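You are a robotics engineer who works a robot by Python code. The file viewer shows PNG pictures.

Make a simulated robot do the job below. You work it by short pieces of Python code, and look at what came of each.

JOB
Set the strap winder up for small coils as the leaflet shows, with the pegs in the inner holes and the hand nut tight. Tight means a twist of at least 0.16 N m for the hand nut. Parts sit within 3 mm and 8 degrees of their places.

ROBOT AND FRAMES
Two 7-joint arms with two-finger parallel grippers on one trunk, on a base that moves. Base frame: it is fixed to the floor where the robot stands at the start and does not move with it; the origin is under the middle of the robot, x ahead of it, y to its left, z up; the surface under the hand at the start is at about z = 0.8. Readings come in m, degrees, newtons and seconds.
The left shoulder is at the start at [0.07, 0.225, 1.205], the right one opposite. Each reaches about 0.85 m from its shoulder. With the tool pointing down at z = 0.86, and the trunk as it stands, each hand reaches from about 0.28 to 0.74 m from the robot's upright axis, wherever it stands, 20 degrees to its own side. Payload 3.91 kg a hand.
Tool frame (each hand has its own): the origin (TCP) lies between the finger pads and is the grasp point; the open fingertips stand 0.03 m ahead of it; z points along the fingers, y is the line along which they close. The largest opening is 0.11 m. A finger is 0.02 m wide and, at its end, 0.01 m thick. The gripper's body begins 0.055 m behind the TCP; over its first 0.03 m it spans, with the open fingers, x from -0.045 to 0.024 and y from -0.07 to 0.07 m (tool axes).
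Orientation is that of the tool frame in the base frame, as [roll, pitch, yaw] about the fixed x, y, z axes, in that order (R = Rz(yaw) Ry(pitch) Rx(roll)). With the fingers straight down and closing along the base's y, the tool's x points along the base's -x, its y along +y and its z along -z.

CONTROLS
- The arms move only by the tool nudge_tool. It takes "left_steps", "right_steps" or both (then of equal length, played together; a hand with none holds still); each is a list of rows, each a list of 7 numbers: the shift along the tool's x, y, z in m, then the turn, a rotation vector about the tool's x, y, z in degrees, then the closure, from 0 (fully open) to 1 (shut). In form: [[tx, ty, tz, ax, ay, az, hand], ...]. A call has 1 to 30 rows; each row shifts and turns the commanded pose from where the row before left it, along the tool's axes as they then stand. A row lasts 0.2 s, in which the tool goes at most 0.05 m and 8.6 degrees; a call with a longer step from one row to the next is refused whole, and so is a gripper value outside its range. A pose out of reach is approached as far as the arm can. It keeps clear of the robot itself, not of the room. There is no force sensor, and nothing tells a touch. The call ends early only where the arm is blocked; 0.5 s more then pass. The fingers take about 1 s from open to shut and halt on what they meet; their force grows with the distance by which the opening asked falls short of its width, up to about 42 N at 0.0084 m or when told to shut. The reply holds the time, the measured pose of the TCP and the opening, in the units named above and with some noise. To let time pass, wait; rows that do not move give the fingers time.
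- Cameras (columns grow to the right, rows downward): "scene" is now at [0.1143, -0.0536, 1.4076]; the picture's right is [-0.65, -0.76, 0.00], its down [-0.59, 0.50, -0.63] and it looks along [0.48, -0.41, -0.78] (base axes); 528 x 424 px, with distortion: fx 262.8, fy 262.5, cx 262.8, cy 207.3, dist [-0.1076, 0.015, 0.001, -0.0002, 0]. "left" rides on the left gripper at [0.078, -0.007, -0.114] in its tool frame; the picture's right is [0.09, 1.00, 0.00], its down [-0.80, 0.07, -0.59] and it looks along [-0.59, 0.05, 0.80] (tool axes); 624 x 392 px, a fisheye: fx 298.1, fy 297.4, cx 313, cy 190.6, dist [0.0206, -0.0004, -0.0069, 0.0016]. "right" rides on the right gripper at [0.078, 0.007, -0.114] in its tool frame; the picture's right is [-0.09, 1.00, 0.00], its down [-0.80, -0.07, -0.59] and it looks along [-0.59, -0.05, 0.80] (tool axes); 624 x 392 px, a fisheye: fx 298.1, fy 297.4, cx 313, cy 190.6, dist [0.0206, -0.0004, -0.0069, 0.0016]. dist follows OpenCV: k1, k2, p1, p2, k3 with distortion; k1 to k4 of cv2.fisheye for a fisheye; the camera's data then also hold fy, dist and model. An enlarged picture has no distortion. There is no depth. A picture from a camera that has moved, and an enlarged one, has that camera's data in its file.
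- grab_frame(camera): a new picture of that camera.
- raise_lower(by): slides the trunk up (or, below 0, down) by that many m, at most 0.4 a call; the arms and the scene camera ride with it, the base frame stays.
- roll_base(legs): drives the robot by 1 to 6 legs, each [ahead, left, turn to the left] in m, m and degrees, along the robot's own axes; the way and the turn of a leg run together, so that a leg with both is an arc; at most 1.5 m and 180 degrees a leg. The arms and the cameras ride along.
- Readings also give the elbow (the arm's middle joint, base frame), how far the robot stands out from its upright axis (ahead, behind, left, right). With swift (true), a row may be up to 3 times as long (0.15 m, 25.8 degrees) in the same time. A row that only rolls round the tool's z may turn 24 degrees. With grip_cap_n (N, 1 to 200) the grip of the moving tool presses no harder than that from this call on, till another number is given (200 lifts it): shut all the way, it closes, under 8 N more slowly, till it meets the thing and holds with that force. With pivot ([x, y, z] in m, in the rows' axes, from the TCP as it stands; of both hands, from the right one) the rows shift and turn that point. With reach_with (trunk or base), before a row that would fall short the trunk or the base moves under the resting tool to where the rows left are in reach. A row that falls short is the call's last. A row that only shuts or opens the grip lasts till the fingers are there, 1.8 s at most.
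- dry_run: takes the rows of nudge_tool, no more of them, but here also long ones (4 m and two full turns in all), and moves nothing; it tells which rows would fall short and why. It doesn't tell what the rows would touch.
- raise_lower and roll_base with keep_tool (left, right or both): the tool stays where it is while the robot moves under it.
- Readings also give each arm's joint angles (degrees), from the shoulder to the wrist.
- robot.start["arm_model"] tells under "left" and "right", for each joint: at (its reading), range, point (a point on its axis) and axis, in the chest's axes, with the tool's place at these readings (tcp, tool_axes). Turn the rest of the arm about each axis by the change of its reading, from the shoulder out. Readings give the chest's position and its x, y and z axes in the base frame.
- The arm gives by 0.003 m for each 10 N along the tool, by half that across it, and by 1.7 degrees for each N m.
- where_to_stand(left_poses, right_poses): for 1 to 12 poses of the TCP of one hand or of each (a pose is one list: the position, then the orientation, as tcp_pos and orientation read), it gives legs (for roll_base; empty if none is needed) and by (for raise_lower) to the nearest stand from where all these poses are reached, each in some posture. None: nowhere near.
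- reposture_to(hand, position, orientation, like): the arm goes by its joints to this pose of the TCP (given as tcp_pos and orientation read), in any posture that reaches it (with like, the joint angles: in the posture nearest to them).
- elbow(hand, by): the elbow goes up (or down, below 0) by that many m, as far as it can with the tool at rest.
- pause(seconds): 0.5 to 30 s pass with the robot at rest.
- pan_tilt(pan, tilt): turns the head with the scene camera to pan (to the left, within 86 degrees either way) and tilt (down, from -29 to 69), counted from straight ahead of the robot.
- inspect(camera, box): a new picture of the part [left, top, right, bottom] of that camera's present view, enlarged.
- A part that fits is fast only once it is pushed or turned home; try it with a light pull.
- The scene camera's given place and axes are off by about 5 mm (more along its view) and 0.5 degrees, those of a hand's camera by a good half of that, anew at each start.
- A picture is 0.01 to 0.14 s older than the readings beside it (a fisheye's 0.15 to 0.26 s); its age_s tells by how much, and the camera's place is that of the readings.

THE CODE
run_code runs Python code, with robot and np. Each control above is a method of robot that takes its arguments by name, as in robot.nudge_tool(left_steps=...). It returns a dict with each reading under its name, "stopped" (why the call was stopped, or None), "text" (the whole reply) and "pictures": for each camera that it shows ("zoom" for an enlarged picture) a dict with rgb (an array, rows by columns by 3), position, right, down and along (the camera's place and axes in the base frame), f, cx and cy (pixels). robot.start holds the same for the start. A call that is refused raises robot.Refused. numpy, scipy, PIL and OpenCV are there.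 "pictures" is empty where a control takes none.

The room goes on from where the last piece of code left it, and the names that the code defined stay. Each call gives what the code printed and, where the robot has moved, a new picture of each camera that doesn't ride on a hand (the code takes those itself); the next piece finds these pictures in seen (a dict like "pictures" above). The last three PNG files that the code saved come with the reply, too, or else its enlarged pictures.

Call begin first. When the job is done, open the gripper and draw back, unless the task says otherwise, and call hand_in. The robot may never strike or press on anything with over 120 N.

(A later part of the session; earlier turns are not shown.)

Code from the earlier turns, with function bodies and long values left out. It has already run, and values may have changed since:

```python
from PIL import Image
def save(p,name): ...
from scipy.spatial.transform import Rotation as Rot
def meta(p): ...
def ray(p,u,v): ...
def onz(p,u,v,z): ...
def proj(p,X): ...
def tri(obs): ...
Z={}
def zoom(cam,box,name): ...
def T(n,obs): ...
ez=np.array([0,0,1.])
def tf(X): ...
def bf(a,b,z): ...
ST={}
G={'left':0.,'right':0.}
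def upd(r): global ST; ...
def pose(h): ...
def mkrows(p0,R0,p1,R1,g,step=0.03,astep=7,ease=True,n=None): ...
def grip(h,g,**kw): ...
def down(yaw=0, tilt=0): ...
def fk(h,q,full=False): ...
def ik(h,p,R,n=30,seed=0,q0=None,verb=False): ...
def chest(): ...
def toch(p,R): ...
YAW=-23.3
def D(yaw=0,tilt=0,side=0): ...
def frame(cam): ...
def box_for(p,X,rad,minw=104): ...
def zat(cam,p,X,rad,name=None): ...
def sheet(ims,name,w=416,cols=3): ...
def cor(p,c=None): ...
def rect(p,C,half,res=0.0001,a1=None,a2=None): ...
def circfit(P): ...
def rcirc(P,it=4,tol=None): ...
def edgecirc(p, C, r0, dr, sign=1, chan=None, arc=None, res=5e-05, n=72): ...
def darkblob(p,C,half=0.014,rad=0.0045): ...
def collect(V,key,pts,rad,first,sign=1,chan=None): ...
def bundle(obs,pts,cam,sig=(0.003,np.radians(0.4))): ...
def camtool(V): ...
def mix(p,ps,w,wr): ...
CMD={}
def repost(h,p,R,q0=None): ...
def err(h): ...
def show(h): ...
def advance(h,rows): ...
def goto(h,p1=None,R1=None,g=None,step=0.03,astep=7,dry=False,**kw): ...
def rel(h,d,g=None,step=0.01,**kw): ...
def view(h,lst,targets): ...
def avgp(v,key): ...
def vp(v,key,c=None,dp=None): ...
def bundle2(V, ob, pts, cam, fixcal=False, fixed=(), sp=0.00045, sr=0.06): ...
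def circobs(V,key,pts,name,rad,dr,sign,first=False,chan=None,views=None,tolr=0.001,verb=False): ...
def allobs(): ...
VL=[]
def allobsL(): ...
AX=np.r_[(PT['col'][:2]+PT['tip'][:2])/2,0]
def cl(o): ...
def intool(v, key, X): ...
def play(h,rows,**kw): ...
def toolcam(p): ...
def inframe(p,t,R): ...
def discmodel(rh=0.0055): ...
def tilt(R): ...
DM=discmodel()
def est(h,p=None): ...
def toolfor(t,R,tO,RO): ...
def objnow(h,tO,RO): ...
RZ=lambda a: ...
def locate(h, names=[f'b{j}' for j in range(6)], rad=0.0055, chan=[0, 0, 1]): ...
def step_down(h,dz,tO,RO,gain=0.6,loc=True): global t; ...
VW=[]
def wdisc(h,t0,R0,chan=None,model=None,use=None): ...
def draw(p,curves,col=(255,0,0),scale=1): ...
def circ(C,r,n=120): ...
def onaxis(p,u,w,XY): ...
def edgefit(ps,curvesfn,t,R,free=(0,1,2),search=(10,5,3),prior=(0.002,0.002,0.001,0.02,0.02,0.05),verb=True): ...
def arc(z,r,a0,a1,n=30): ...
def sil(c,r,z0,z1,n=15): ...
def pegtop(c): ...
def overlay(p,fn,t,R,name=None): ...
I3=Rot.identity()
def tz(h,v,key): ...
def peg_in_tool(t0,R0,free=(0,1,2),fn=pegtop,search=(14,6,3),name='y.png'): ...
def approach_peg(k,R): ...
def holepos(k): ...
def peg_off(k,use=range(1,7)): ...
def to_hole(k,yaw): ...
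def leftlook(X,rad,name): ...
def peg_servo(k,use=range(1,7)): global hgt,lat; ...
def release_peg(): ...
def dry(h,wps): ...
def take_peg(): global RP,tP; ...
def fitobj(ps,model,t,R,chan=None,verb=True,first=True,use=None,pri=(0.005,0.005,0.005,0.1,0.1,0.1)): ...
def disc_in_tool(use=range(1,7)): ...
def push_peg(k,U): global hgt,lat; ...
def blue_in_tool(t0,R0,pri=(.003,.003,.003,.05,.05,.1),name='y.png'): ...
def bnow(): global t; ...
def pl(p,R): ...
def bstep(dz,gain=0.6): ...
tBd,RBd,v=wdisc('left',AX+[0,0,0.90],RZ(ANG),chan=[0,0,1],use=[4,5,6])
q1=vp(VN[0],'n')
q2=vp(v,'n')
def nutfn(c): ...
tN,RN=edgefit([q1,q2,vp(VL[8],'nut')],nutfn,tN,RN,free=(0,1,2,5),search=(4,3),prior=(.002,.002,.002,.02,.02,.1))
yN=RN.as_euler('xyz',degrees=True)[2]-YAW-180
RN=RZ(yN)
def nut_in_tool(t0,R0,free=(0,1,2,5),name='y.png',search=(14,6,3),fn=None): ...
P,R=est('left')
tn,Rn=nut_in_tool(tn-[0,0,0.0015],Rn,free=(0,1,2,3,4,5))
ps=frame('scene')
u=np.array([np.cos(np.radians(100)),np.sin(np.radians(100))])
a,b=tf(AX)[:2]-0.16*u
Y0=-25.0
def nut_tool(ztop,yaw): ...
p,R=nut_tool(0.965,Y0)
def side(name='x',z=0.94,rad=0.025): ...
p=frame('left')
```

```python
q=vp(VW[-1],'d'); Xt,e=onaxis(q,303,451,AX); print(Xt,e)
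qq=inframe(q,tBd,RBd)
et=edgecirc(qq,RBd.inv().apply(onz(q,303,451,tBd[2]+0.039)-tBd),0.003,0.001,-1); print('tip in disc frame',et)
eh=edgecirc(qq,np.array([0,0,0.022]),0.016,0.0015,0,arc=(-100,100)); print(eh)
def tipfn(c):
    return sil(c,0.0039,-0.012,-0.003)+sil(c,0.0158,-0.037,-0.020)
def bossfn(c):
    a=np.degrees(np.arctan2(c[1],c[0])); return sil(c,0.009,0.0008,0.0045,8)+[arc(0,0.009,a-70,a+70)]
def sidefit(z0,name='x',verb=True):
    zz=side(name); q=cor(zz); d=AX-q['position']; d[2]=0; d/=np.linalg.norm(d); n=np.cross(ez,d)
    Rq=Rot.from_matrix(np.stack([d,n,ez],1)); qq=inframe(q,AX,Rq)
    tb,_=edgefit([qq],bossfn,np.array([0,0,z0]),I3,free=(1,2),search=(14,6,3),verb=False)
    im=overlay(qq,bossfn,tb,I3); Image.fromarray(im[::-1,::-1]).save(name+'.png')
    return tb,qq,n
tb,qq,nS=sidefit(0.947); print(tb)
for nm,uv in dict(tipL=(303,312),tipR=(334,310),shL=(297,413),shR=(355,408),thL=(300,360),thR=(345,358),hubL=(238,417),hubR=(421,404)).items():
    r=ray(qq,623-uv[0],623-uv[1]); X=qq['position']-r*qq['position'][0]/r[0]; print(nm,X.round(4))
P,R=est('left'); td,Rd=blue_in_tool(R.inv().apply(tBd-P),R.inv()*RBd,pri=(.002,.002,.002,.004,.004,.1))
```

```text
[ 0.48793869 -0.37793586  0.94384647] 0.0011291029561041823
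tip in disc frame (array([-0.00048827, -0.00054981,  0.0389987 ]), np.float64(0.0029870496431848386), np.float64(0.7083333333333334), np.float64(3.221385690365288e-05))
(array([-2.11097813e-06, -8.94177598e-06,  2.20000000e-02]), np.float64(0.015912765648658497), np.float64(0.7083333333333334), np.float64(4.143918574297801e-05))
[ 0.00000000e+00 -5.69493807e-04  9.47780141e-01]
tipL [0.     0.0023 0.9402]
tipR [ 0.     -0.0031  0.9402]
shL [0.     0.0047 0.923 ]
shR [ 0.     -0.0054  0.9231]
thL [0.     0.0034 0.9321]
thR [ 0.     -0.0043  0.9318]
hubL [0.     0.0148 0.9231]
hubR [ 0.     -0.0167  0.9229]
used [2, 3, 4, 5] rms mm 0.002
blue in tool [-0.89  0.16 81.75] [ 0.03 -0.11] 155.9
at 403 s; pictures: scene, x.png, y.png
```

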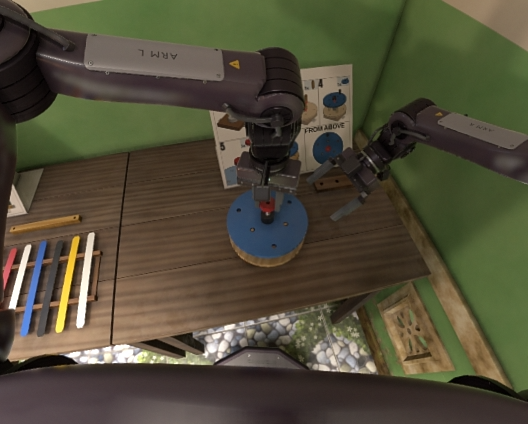

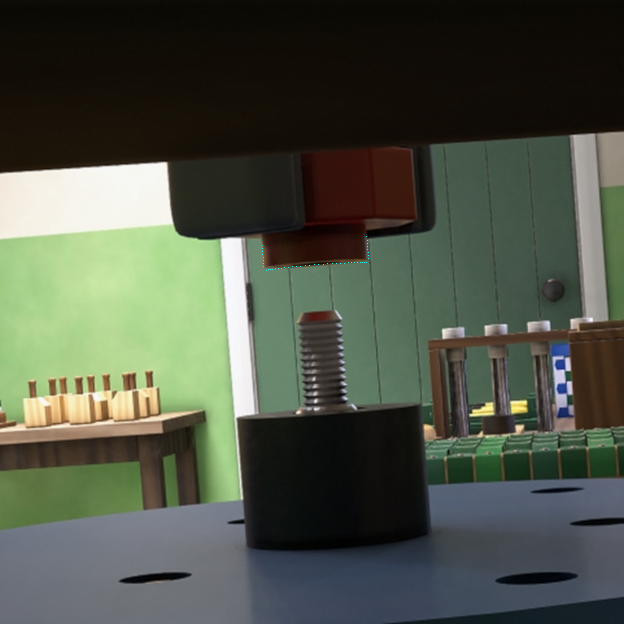

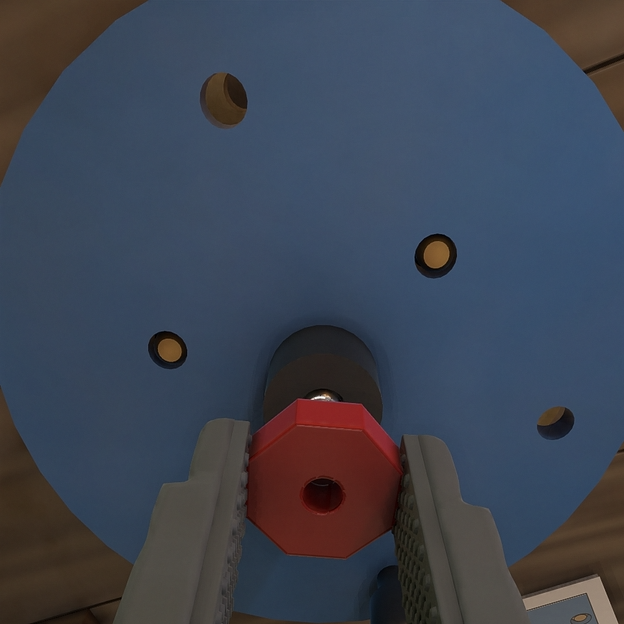

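```python
TIPD=np.array([-0.0005,-0.0003,0.039]); zb=tb[2]
def nstate(verb=True):
    global zb,td,Rd,RBd,latN
    upd(robot.pause(seconds=0.5)); tb,qq,n=sidefit(zb); zb=tb[2]
    p=frame('left'); p['cam']='left'; P,R=est('left',p); t0,R0=R.inv().apply(tBd-P),R.inv()*RBd
    z=zat('left',toolcam(p),t0,0.08); save(z,'y.png')
    try:
        td,Rd=fitobj([toolcam(z)],DM,t0,R0,chan=[0,0,1],pri=(.002,.002,.002,.003,.003,.1),use=range(1,7),verb=False)
        latN=R.apply(td+Rd.apply(TIPD)-tn); ang=(R*Rd).as_euler('xyz',degrees=True)[2]-YAW; RBd=RZ(ang)
    except Exception as ex_: latN=np.zeros(3); ang=np.nan
    c=CMD['left'][0]+CMD['left'][1].apply(tn)
    print('nut bottom over tip %.2f'%((zb-0.9402)*1000),'side off %.2f'%((tb[1]+0.0004)*1000),'| tip-nut',(tf(latN)*1000).round(2).tolist(),'disc ang %.1f'%ang,'| cmd',(tf(c-AX)*1000).round(1).tolist(),'err',err('left')[0].round(1).tolist(),err('left')[1].round(1).tolist(),'open',ST['left_opening'],'j7',ST['left_joint angles'][6])
nstate()
for dz in (0.004,0.0025):
    rel('left',np.r_[0.7*latN[:2],-dz],step=0.002); zb-=dz; nstate()
```

```text
nut bottom over tip 7.78 side off -0.22 | tip-nut [-0.33, -0.41, -26.04] disc ang -0.7 | cmd [0.0, 0.0, 965.0] err [-0.9, 0.0, 0.3] [-0.1, 0.2, 0.1] open 0.0324 j7 162.9
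nut bottom over tip 4.29 side off -0.64 | tip-nut [-0.87, 0.05, -22.08] disc ang -0.8 | cmd [-0.2, -0.3, 961.0] err [0.2, 0.6, -0.3] [-0.1, 0.2, 0.1] open 0.0324 j7 162.8
nut bottom over tip 1.49 side off 1.01 | tip-nut [0.89, -0.05, -19.31] disc ang -0.8 | cmd [-0.8, -0.3, 958.5] err [-1.2, 1.1, -0.5] [-0.1, 0.2, 0.1] open 0.0324 j7 163.1
at 407 s; pictures: scene, x.png, y.png
```

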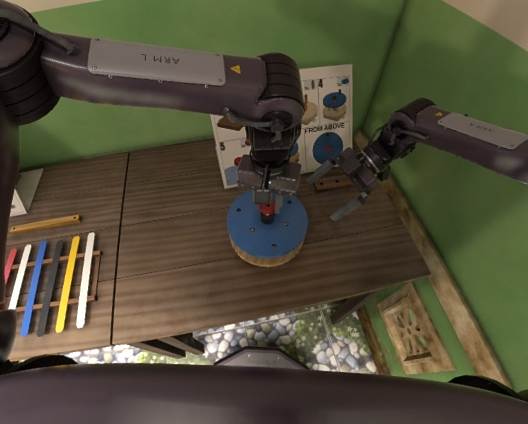

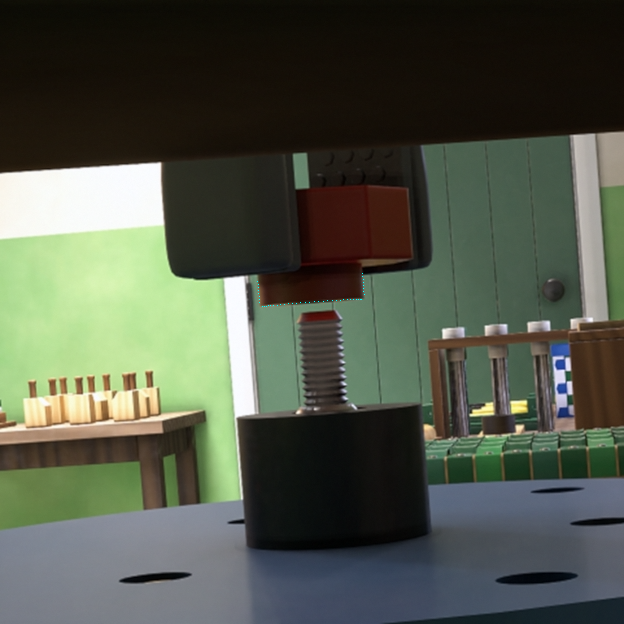

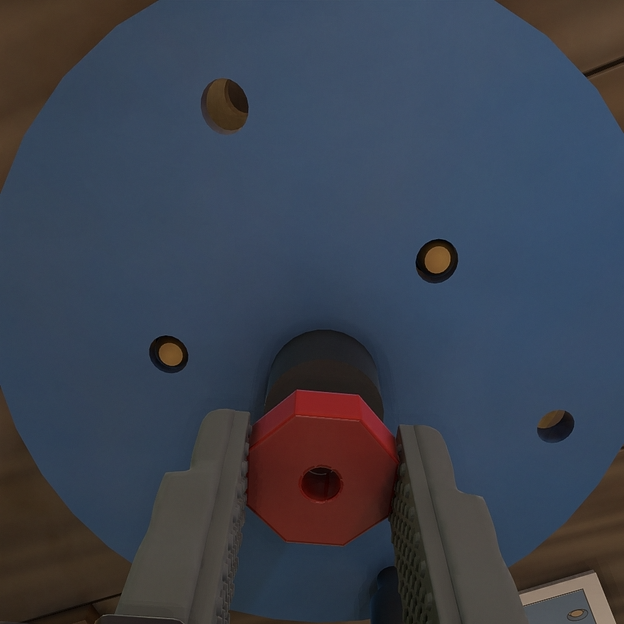

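```python
rel('left',bf(0.0005,0,-0.0025),step=0.001); zb-=0.0025; nstate()
for dz in (0.0015,0.0015):
    z0=zb; rel('left',[0,0,-dz],step=0.001); zb-=dz/2; nstate()
```

```text
nut bottom over tip -0.77 side off 0.28 | tip-nut [0.02, -0.05, -17.02] disc ang -0.8 | cmd [-0.3, -0.3, 956.0] err [0.9, 0.4, 1.5] [-0.1, 0.2, 0.1] open 0.0324 j7 163.0
nut bottom over tip -2.15 side off -0.02 | tip-nut [-0.3, 0.21, -15.59] disc ang -0.8 | cmd [-0.3, -0.3, 954.5] err [-0.2, -0.1, 1.0] [-0.1, 0.2, 0.1] open 0.0324 j7 162.9
nut bottom over tip -3.16 side off 0.63 | tip-nut [0.36, 0.18, -14.59] disc ang -0.8 | cmd [-0.3, -0.3, 953.0] err [-0.9, -1.0, 0.2] [-0.1, 0.2, 0.1] open 0.0324 j7 163.1
at 412 s; pictures: scene, x.png, y.png
```

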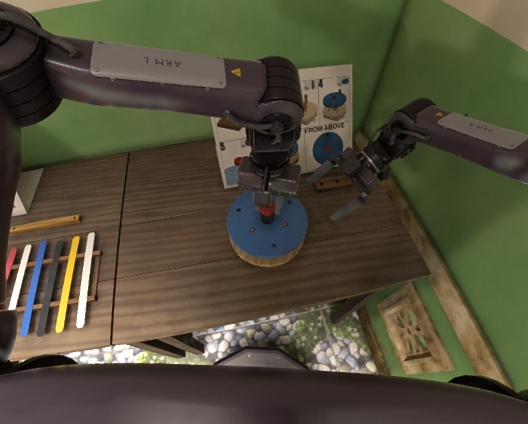

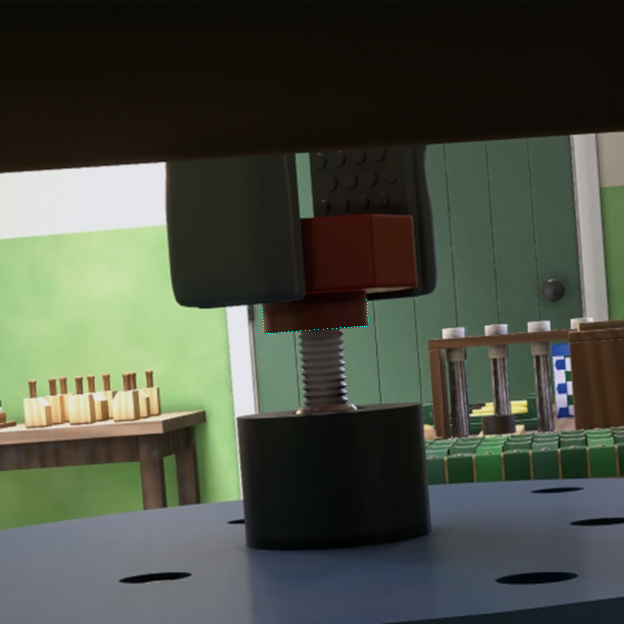

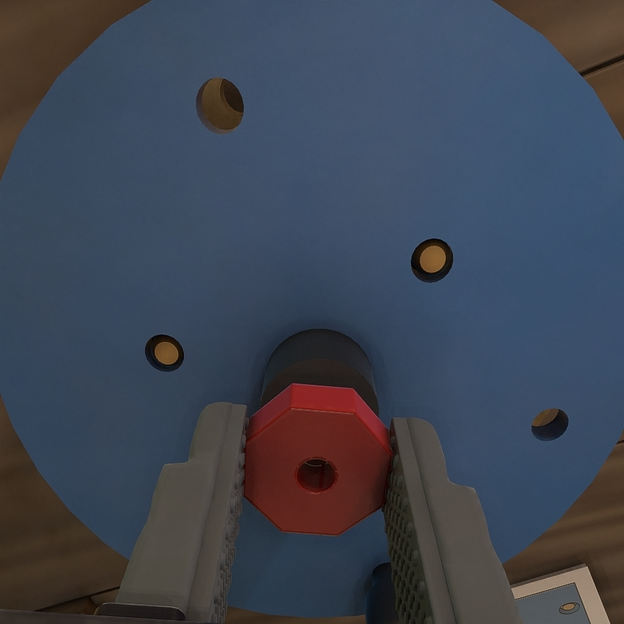

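```python
def lag():
    c=CMD['left'][0]+CMD['left'][1].apply(tn); return (zb-(c[2]-0.0173))*1000
print(lag())
for i in range(8):
    rel('left',[0,0,-0.0015],step=0.001); zb-=0.0008; nstate(); print('   lag',round(lag(),2))
    if lag()>2.0: break
tn2,Rn2=nut_in_tool(tn,Rn,free=(0,1,2,3,4,5),name='w.png',search=(6,3))
```

```text
1.3396961279519282
nut bottom over tip -4.58 side off 0.41 | tip-nut [0.17, 0.3, -13.14] disc ang -0.7 | cmd [-0.3, -0.3, 951.5] err [-0.9, -0.4, 1.2] [-0.1, 0.2, 0.1] open 0.0324 j7 163.0
   lag 1.42
nut bottom over tip -6.94 side off 0.67 | tip-nut [0.39, 0.33, -10.83] disc ang -0.9 | cmd [-0.3, -0.3, 950.0] err [-0.6, -0.3, -0.3] [-0.2, 0.1, 0.1] open 0.0324 j7 163.1
   lag 0.56
nut bottom over tip -7.77 side off 0.28 | tip-nut [0.04, -0.05, -9.97] disc ang -0.8 | cmd [-0.3, -0.3, 948.5] err [-0.6, 0.2, 0.8] [-0.1, 0.2, 0.1] open 0.0324 j7 163.0
   lag 1.23
nut bottom over tip -10.06 side off 0.42 | tip-nut [0.13, 0.15, -7.69] disc ang -0.8 | cmd [-0.3, -0.3, 947.0] err [-1.1, -0.3, -0.2] [-0.2, 0.1, 0.1] open 0.0324 j7 163.1
   lag 0.44
nut bottom over tip -11.01 side off 0.07 | tip-nut [-0.26, 0.21, -6.91] disc ang -0.8 | cmd [-0.3, -0.3, 945.5] err [0.5, -0.4, 0.3] [-0.2, 0.1, 0.1] open 0.0324 j7 163.0
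   lag 0.99
nut bottom over tip -10.98 side off 0.03 | tip-nut [-0.23, 0.21, -6.9] disc ang -0.8 | cmd [-0.3, -0.3, 944.0] err [0.5, -0.4, 1.8] [-0.1, -0.0, 0.2] open 0.0324 j7 163.0
   lag 2.52
nut in tool [-0.5  -0.02 16.46] [-0.25 -0.35] 179.79
at 423 s; pictures: scene, x.png, y.png, w.png
```

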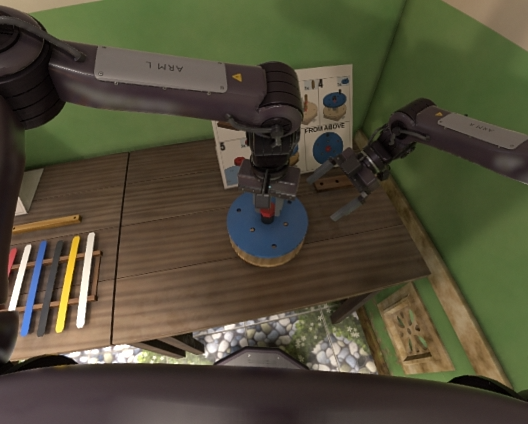

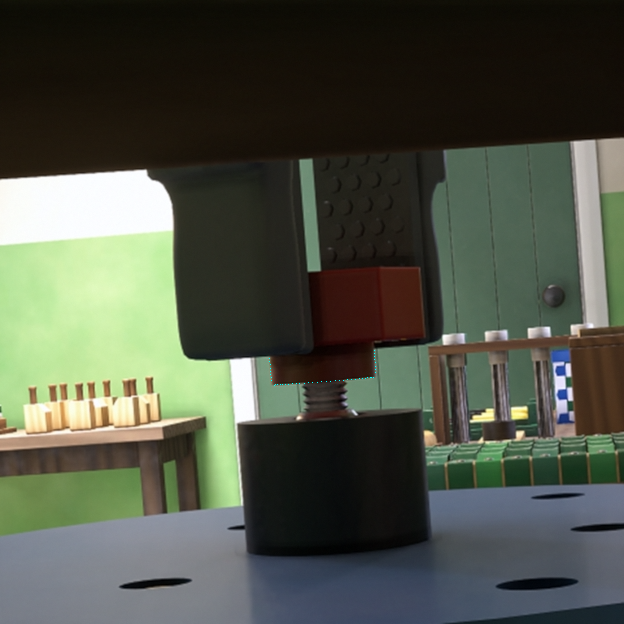

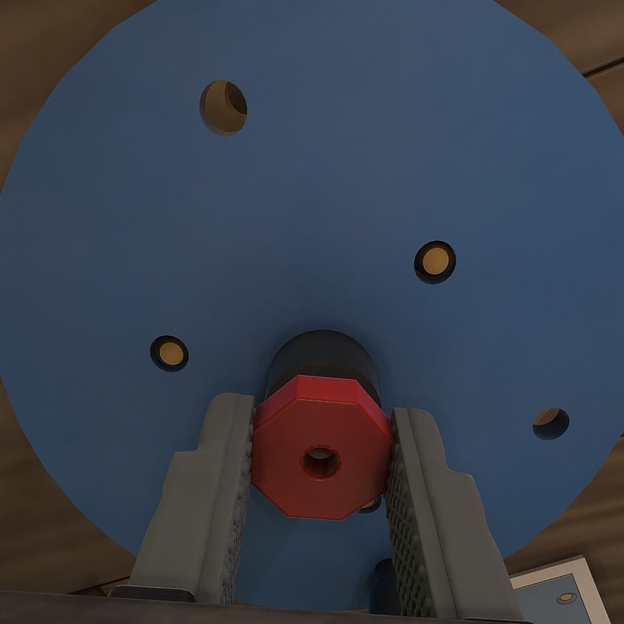

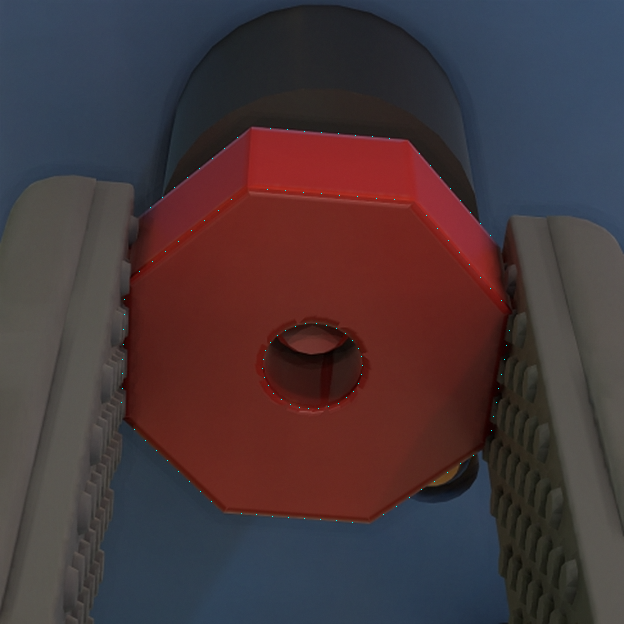

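```python
tn=np.array([-0.00055,0.0,0.0166])
def screw(deg,pitch=0.00125,per=7.5,g=None,**kw):
    n=max(1,int(np.ceil(abs(deg)/per))); a=deg/n; Rz=Rot.from_euler('z',a,degrees=True); c=np.array([tn[0],tn[1],0]); s=c-Rz.apply(c)
    g=G['left'] if g is None else g
    return play('left',[[float(s[0]),float(s[1]),float(pitch*a/360),0,0,float(a),float(g)]]*n,**kw)
TOT=0
for d in (90,90,135):
    screw(d); TOT+=d; zb-=0.00125*d/360; nstate(); print('   TOT',TOT,'lag',round(lag(),2))
tn2,Rn2=nut_in_tool(tn,Rn,free=(0,1,2,3,4,5),name='w.png',search=(6,3))
```

```text
nut bottom over tip -11.29 side off -0.14 | tip-nut [-0.16, 0.27, -6.69] disc ang -0.7 | cmd [-0.4, -0.2, 943.8] err [0.1, -0.7, 1.8] [-0.0, 0.4, 0.1] open 0.0324 j7 80.0
   TOT 90 lag 2.41
nut bottom over tip -11.56 side off -0.05 | tip-nut [-0.01, 0.2, -6.44] disc ang -0.7 | cmd [-0.4, -0.2, 943.5] err [-0.8, 0.1, 1.9] [0.1, 0.2, -0.0] open 0.0324 j7 -6.8
   TOT 180 lag 2.46
nut bottom over tip -12.04 side off -0.01 | tip-nut [-0.05, 0.09, -5.93] disc ang -0.8 | cmd [-0.4, -0.2, 943.0] err [-0.1, 0.1, 1.9] [-0.0, -0.2, -0.2] open 0.0324 j7 -139.3
   TOT 315 lag 2.45
nut in tool [-0.58 -0.02 16.52] [-0.74 -0.15] 179.82
at 434 s; pictures: scene, x.png, y.png, w.png
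```

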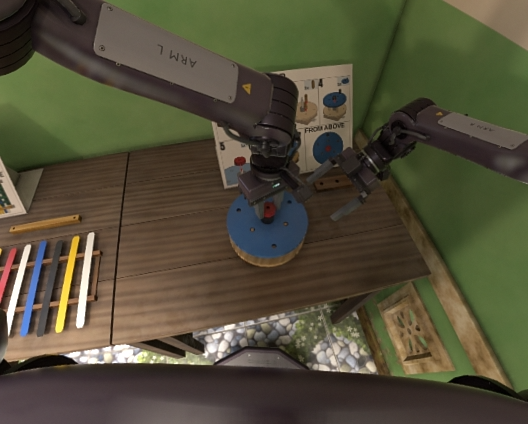

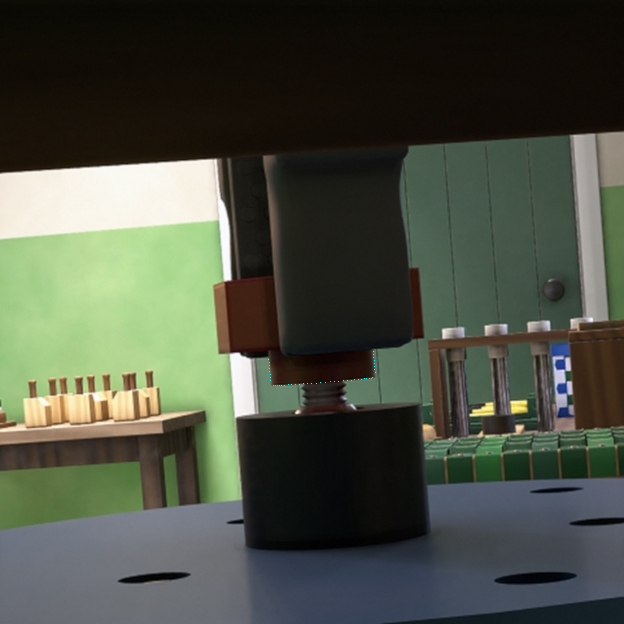

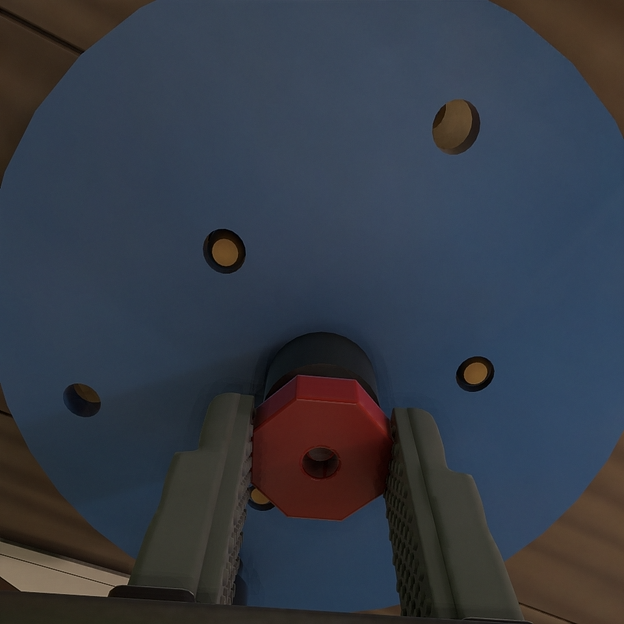

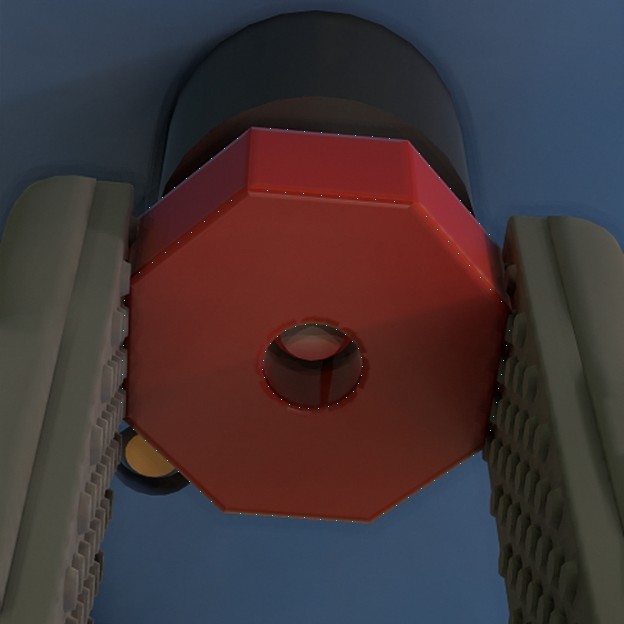

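```python
def regrip(back=315,cap=15):
    global tn,Rn
    c=CMD['left'][0]+CMD['left'][1].apply(tn)
    rel('left',[0,0,max(0,lag()-0.9)/1000],step=0.002)
    grip('left',cl(0.05)); upd(robot.pause(seconds=0.5))
    n=int(np.ceil(back/15)); play('left',[[0,0,0,0,0,-back/n,G['left']]]*n)
    p=CMD['left'][0].copy(); p[:2]=(AX+bf(-0.0004,-0.0001,0))[:2]; goto('left',p)
    t,R=nut_in_tool(np.array([0,0,0.0166]),Rn,name='w.png',search=(10,5,3))
    if np.linalg.norm(t[:2])>0.001: rel('left',np.r_[0.7*CMD['left'][1].apply(t)[:2],0])
    grip('left',1.0,grip_cap_n=cap); upd(robot.pause(seconds=0.5))
    tn,Rn=nut_in_tool(np.array([0,0,t[2]]),R,name='w.png',search=(10,5,3))
for i in range(3):
    regrip(); nstate()
    screw(315); TOT+=315; zb-=0.00125*315/360; nstate(); print('   TOT',TOT,'lag',round(lag(),2))
    tn2,Rn2=nut_in_tool(tn,Rn,name='w.png',search=(6,3))
    if abs(err('left')[1][2])>0.6: break
```

```text
nut in tool [-0.64  0.06 16.85] [-0.5  -0.07] 179.72
nut in tool [-4.400e-01  1.000e-02  1.645e+01] [-0.5  -0.07] 179.93
nut bottom over tip -12.08 side off -0.02 | tip-nut [-0.2, 0.23, -5.95] disc ang -0.7 | cmd [0.0, -0.3, 944.7] err [0.1, -0.8, 2.1] [0.3, 0.1, 0.1] open 0.033 j7 161.3
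nut bottom over tip -13.18 side off -0.01 | tip-nut [0.08, 0.22, -5.3] disc ang -0.9 | cmd [0.0, -0.3, 943.6] err [-0.3, -0.4, 0.4] [0.3, 0.0, -0.3] open 0.0325 j7 -140.3
   TOT 630 lag 0.7
nut in tool [-0.58  0.02 16.89] [-0.5  -0.07] 179.23
nut in tool [-0.46  0.45 17.97] [-0.5  -0.07] 179.87
nut in tool [-0.14  0.02 17.46] [-0.5  -0.07] 179.88
nut bottom over tip -13.19 side off -0.01 | tip-nut [-0.16, 0.17, -4.93] disc ang -0.8 | cmd [-0.3, -0.1, 942.6] err [-0.1, 0.3, 0.8] [0.1, 0.2, -0.0] open 0.0329 j7 161.0
nut bottom over tip -14.35 side off 0.09 | tip-nut [-0.12, 0.15, -4.11] disc ang -0.8 | cmd [-0.3, -0.1, 941.5] err [-0.6, -0.3, 1.8] [0.2, 0.2, 0.2] open 0.0329 j7 -140.1
   TOT 945 lag 1.63
nut in tool [-1.90e-01  1.00e-02  1.78e+01] [-0.5  -0.07] 179.68
nut in tool [-0.81 -0.2  19.94] [-0.5  -0.07] 179.64
nut in tool [-0.14  0.03 19.53] [-0.5  -0.07] 179.55
nut bottom over tip -14.32 side off -0.02 | tip-nut [-0.08, 0.17, -3.91] disc ang -0.8 | cmd [-0.3, -0.1, 940.2] err [-0.2, -0.6, 3.2] [0.1, -0.2, 0.0] open 0.0329 j7 161.5
nut bottom over tip -15.27 side off 0.01 | tip-nut [-0.04, 0.13, -2.96] disc ang -0.8 | cmd [-0.3, -0.1, 939.1] err [0.2, 1.1, 2.8] [0.3, 0.1, 0.2] open 0.0329 j7 -139.7
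   TOT 1260 lag 3.14
nut in tool [-1.200e-01  1.000e-02  1.957e+01] [-0.5  -0.07] 179.38
at 498 s; pictures: scene, x.png, y.png, w.png
```

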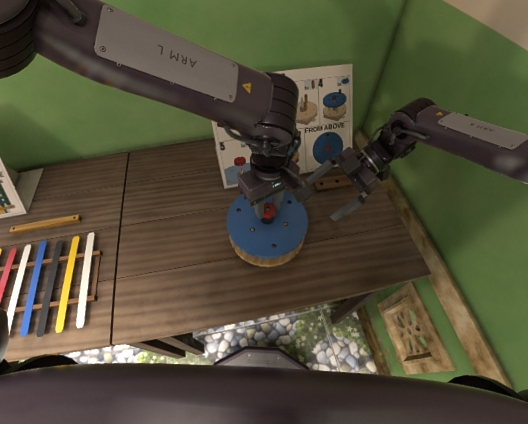

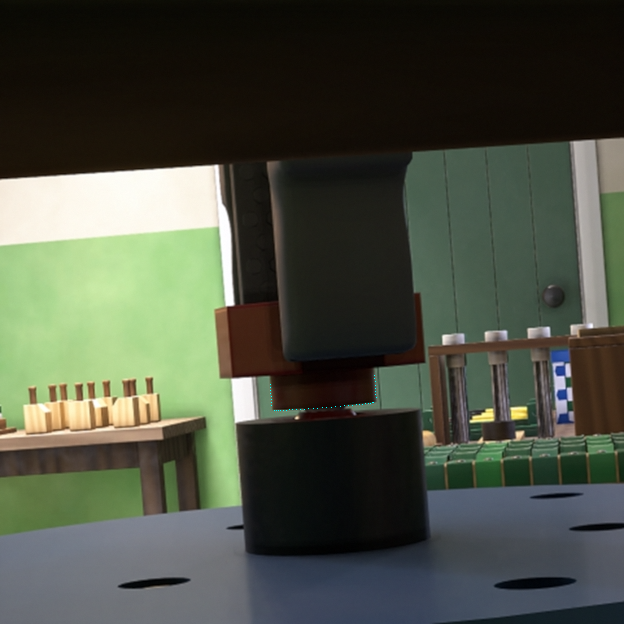

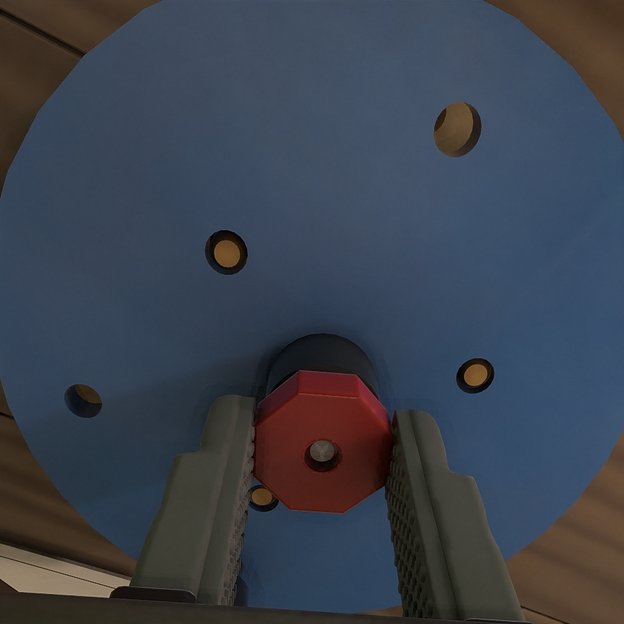

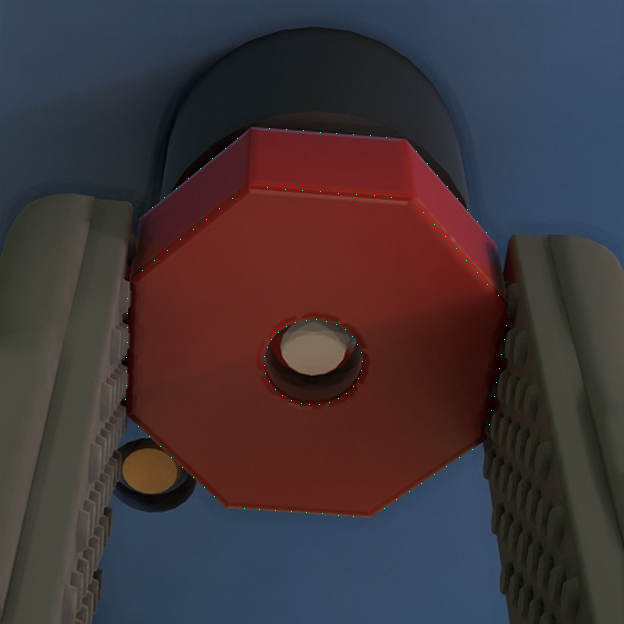

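```python
def regrip(back=315,cap=15):
    global tn,Rn
    grip('left',cl(0.05)); upd(robot.pause(seconds=0.5))
    n=int(np.ceil(back/15)); play('left',[[0,0,0,0,0,-back/n,G['left']]]*n)
    t,R=nut_in_tool(np.array([0,0,tn[2]]),Rn,name='w.png',search=(10,5,3))
    da=((R.as_euler('xyz',degrees=True)[2])%360)-180
    goto('left',CMD['left'][0]+CMD['left'][1].apply([0.6*t[0],0.6*t[1],t[2]-0.0162]),CMD['left'][1]*Rot.from_euler('z',da,degrees=True),step=0.002)
    t,R=nut_in_tool(np.array([0,0,0.0162]),Rn,name='w.png',search=(10,5,3))
    grip('left',1.0,grip_cap_n=cap); upd(robot.pause(seconds=0.5))
    tn,Rn=nut_in_tool(np.array([0,0,t[2]]),R,name='w.png',search=(10,5,3))
def tstate():
    global zb,RBd
    upd(robot.pause(seconds=0.5)); tb,qq,n=sidefit(zb); zb=tb[2]
    p=frame('left'); p['cam']='left'; P,R=est('left',p); pt=toolcam(p); t0,R0=R.inv().apply(tBd-P),R.inv()*RBd
    z=zat('left',pt,t0,0.08); save(z,'y.png')
    try:
        td,Rd=fitobj([toolcam(z)],DM,t0,R0,chan=[0,0,1],pri=(.002,.002,.002,.003,.003,.1),use=range(1,7),verb=False); ang=(R*Rd).as_euler('xyz',degrees=True)[2]-YAW; RBd=RZ(ang); angc=(CMD['left'][1]*Rd).as_euler('xyz',degrees=True)[2]-YAW
    except Exception: ang=angc=np.nan
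    q=toolcam(zat('left',pt,tn,0.026)); t2,R2=edgefit([q],nutfn,tn,Rn,free=(0,1,2,5),search=(14,6,3),prior=(.002,.002,.002,.03,.03,.2),verb=False); overlay(q,nutfn,t2,R2,'w.png')
    ly=np.degrees((R*CMD['left'][1].inv()).as_rotvec()[2]); sl=180-R2.as_euler('xyz',degrees=True)[2]%360
    print('TOT',TOT,'depth %.2f'%((0.9402-zb)*1000),'wrist lag %.2f'%ly,'disc %.2f (by cmd %.2f)'%(ang,angc),'slip %.2f'%sl,'nut z %.1f'%(t2[2]*1000),'open',ST['left_opening'],'j7',ST['left_joint angles'][6])
    return ly,sl,ang
regrip(); b=tstate()
for d in (105,105,45,30,30):
    screw(d); TOT+=d; zb-=0.00125*d/360; s=tstate()
    if s[0]-b[0]>0.5 or s[1]-b[1]>1.5 or abs(s[2]-b[2])>2: break
```

```text
nut in tool [ 0.08  0.34 20.93] [-0.5  -0.07] 179.52
nut in tool [ 0.5   0.27 15.75] [-0.5  -0.07] 179.88
nut in tool [ 0.35  0.   16.55] [-0.5  -0.07] 179.87
TOT 1260 depth 15.42 wrist lag 0.01 disc -0.65 (by cmd -0.67) slip 0.17 nut z 16.6 open 0.0325 j7 161.5
TOT 1365 depth 15.66 wrist lag -0.30 disc -0.74 (by cmd -0.44) slip 0.01 nut z 16.6 open 0.0325 j7 64.5
TOT 1470 depth 15.92 wrist lag 0.17 disc -0.81 (by cmd -0.99) slip -3.61 nut z 14.5 open 0.0348 j7 -36.0
TOT 1515 depth 15.93 wrist lag 0.13 disc -0.77 (by cmd -0.90) slip -11.26 nut z 16.3 open 0.0348 j7 -80.3
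TOT 1545 depth 16.00 wrist lag 0.44 disc -0.76 (by cmd -1.20) slip 13.06 nut z 16.2 open 0.0347 j7 -110.6
at 523 s; pictures: scene, x.png, y.png, w.png
```

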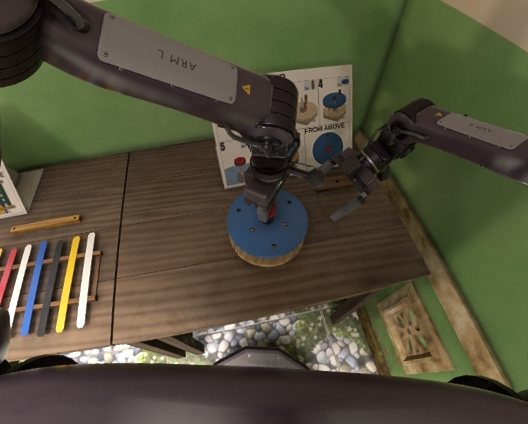

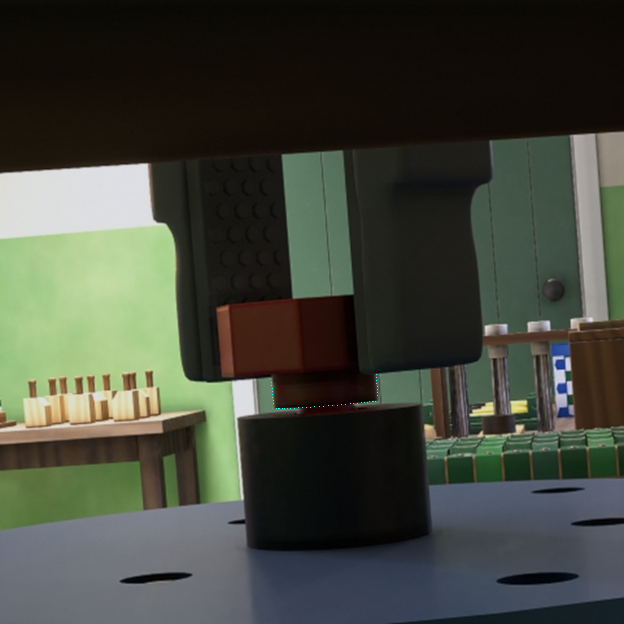

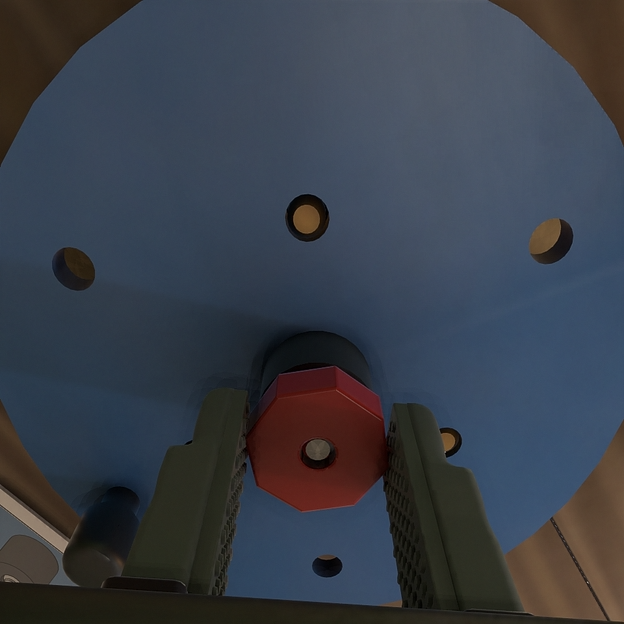

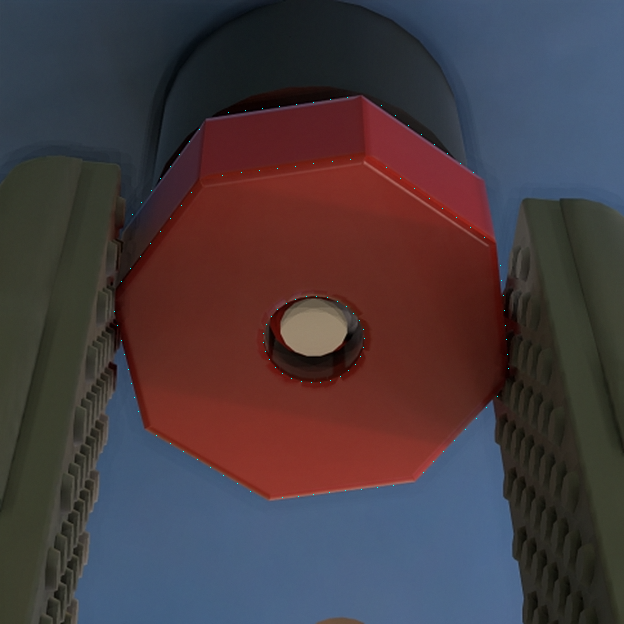

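```python
Rn=Rot.from_euler('z',-13,degrees=True)*Rn
s=tstate()
grip('left',cl(0.05)); upd(robot.pause(seconds=0.5)); s=tstate()
zz=side('z1',0.925,0.008)
regrip(back=180,cap=28); b=tstate()
```

```text
TOT 1545 depth 15.94 wrist lag 0.44 disc -0.76 (by cmd -1.20) slip 14.39 nut z 16.7 open 0.0347 j7 -110.6
TOT 1545 depth 15.94 wrist lag -0.10 disc -0.80 (by cmd -0.70) slip 14.99 nut z 16.9 open 0.0494 j7 -111.1
nut in tool [-7.500e-01  1.000e-02  1.616e+01] [-0.5   0.05] 165.31
nut in tool [ 0.19  0.   16.61] [-0.5   0.05] 179.57
nut in tool [4.000e-02 1.000e-02 1.648e+01] [-0.5   0.05] 179.94
TOT 1545 depth 15.93 wrist lag 0.03 disc -0.73 (by cmd -0.76) slip 0.13 nut z 16.5 open 0.0328 j7 72.3
at 534 s; pictures: scene, x.png, y.png, w.png
```

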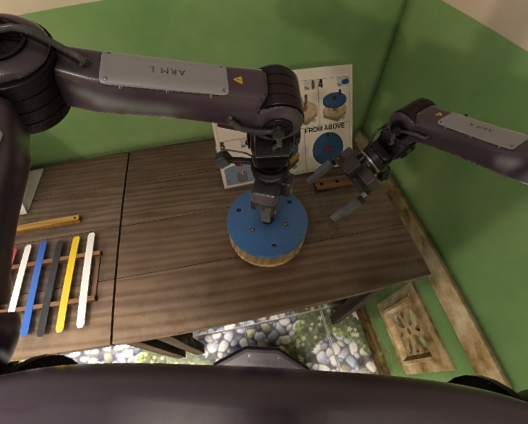

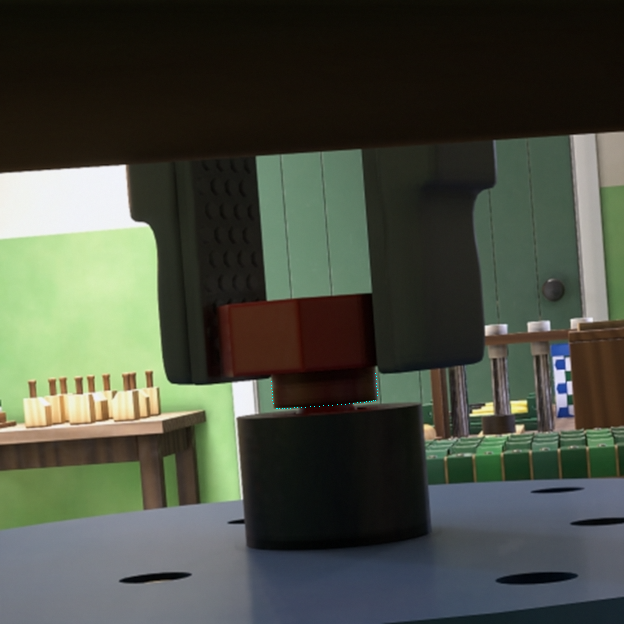

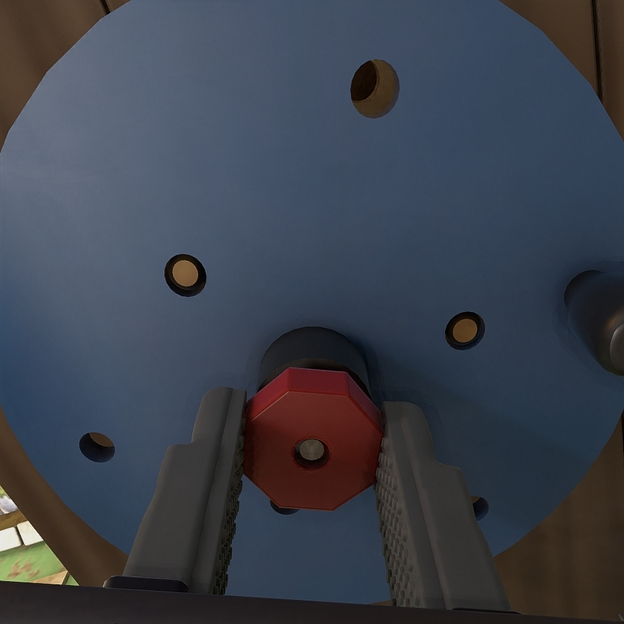

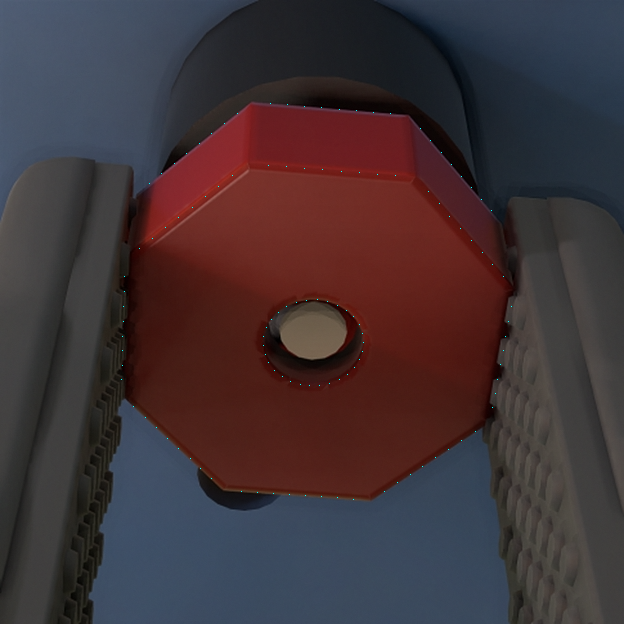

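```python
acc=0
for d in (1,1,1,1.5,1.5,2,2,2):
    screw(d,pitch=0); TOT+=d; acc+=d; s=tstate(); print('   cmd',acc,'nut turned ~%.2f'%(acc-(s[0]-b[0])-(s[1]-b[1])),'twist ~%.2f'%((s[0]-b[0])/1.7))
    if s[0]-b[0]>0.62: break
```

```text
TOT 1546 depth 16.00 wrist lag 0.81 disc -0.77 (by cmd -1.58) slip 0.15 nut z 16.5 open 0.0328 j7 72.1
   cmd 1 nut turned ~0.20 twist ~0.46
at 535 s; pictures: scene, x.png, y.png, w.png
```

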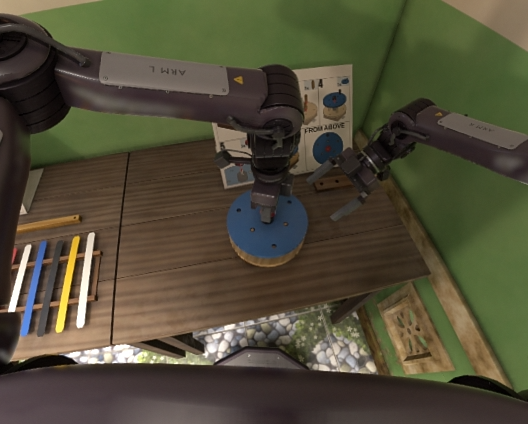

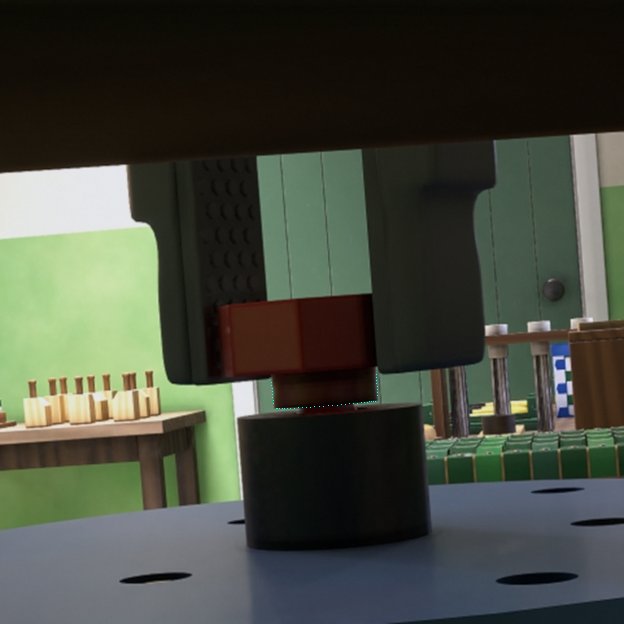

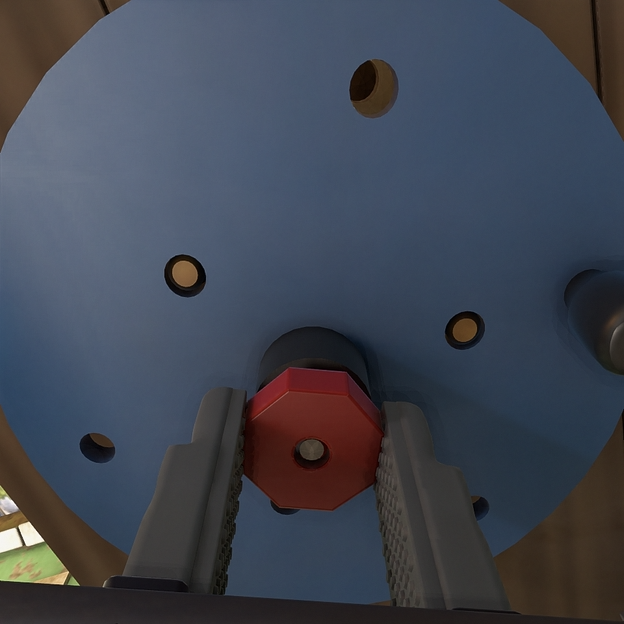

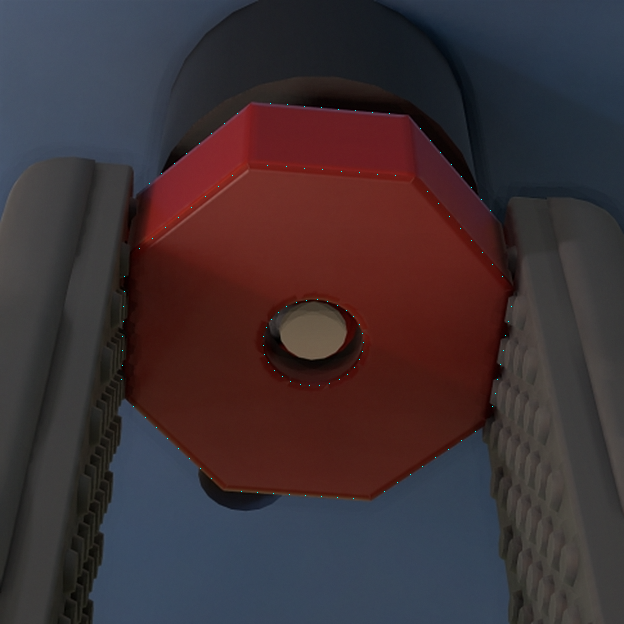

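```python
grip('left',cl(0.055)); upd(robot.pause(seconds=0.8)); s2=tstate(); print('spring-back',s[0]-s2[0],'-> N m',(s[0]-s2[0])/1.7)
rel('left',[0,0,0.08],step=0.015); show('left')
goto('left',bf(0.60,-0.13,1.03),D(-70),g=0.0)
tBd,RBd,v=wdisc('left',tBd,RBd,chan=[0,0,1],use=[4,5,6]); save(v['z']['d'],'y.png')
side('x',0.895,0.085); side('w',0.93,0.015)
```

```text
TOT 1546 depth 15.91 wrist lag -0.20 disc -0.76 (by cmd -0.57) slip 1.40 nut z 16.8 open 0.0545 j7 71.1
spring-back 1.0044890481158684 -> N m 0.5908759106563932
left cmd tf [ 0.598  -0.1538  1.0329] read-cmd mm [-0.  -1.5  5.8] deg [ 0.27  0.09 -0.17] open 0.0545 q [121, 10, -112, 94, -71, 29, 72] out 0.466
used [4, 5, 6] rms mm 0.0
disc [ 8.000e-01 -5.000e-01  9.001e+02] tilt [-0.    0.07] ang -0.75
at 542 s; pictures: scene, y.png, x.png, w.png
```

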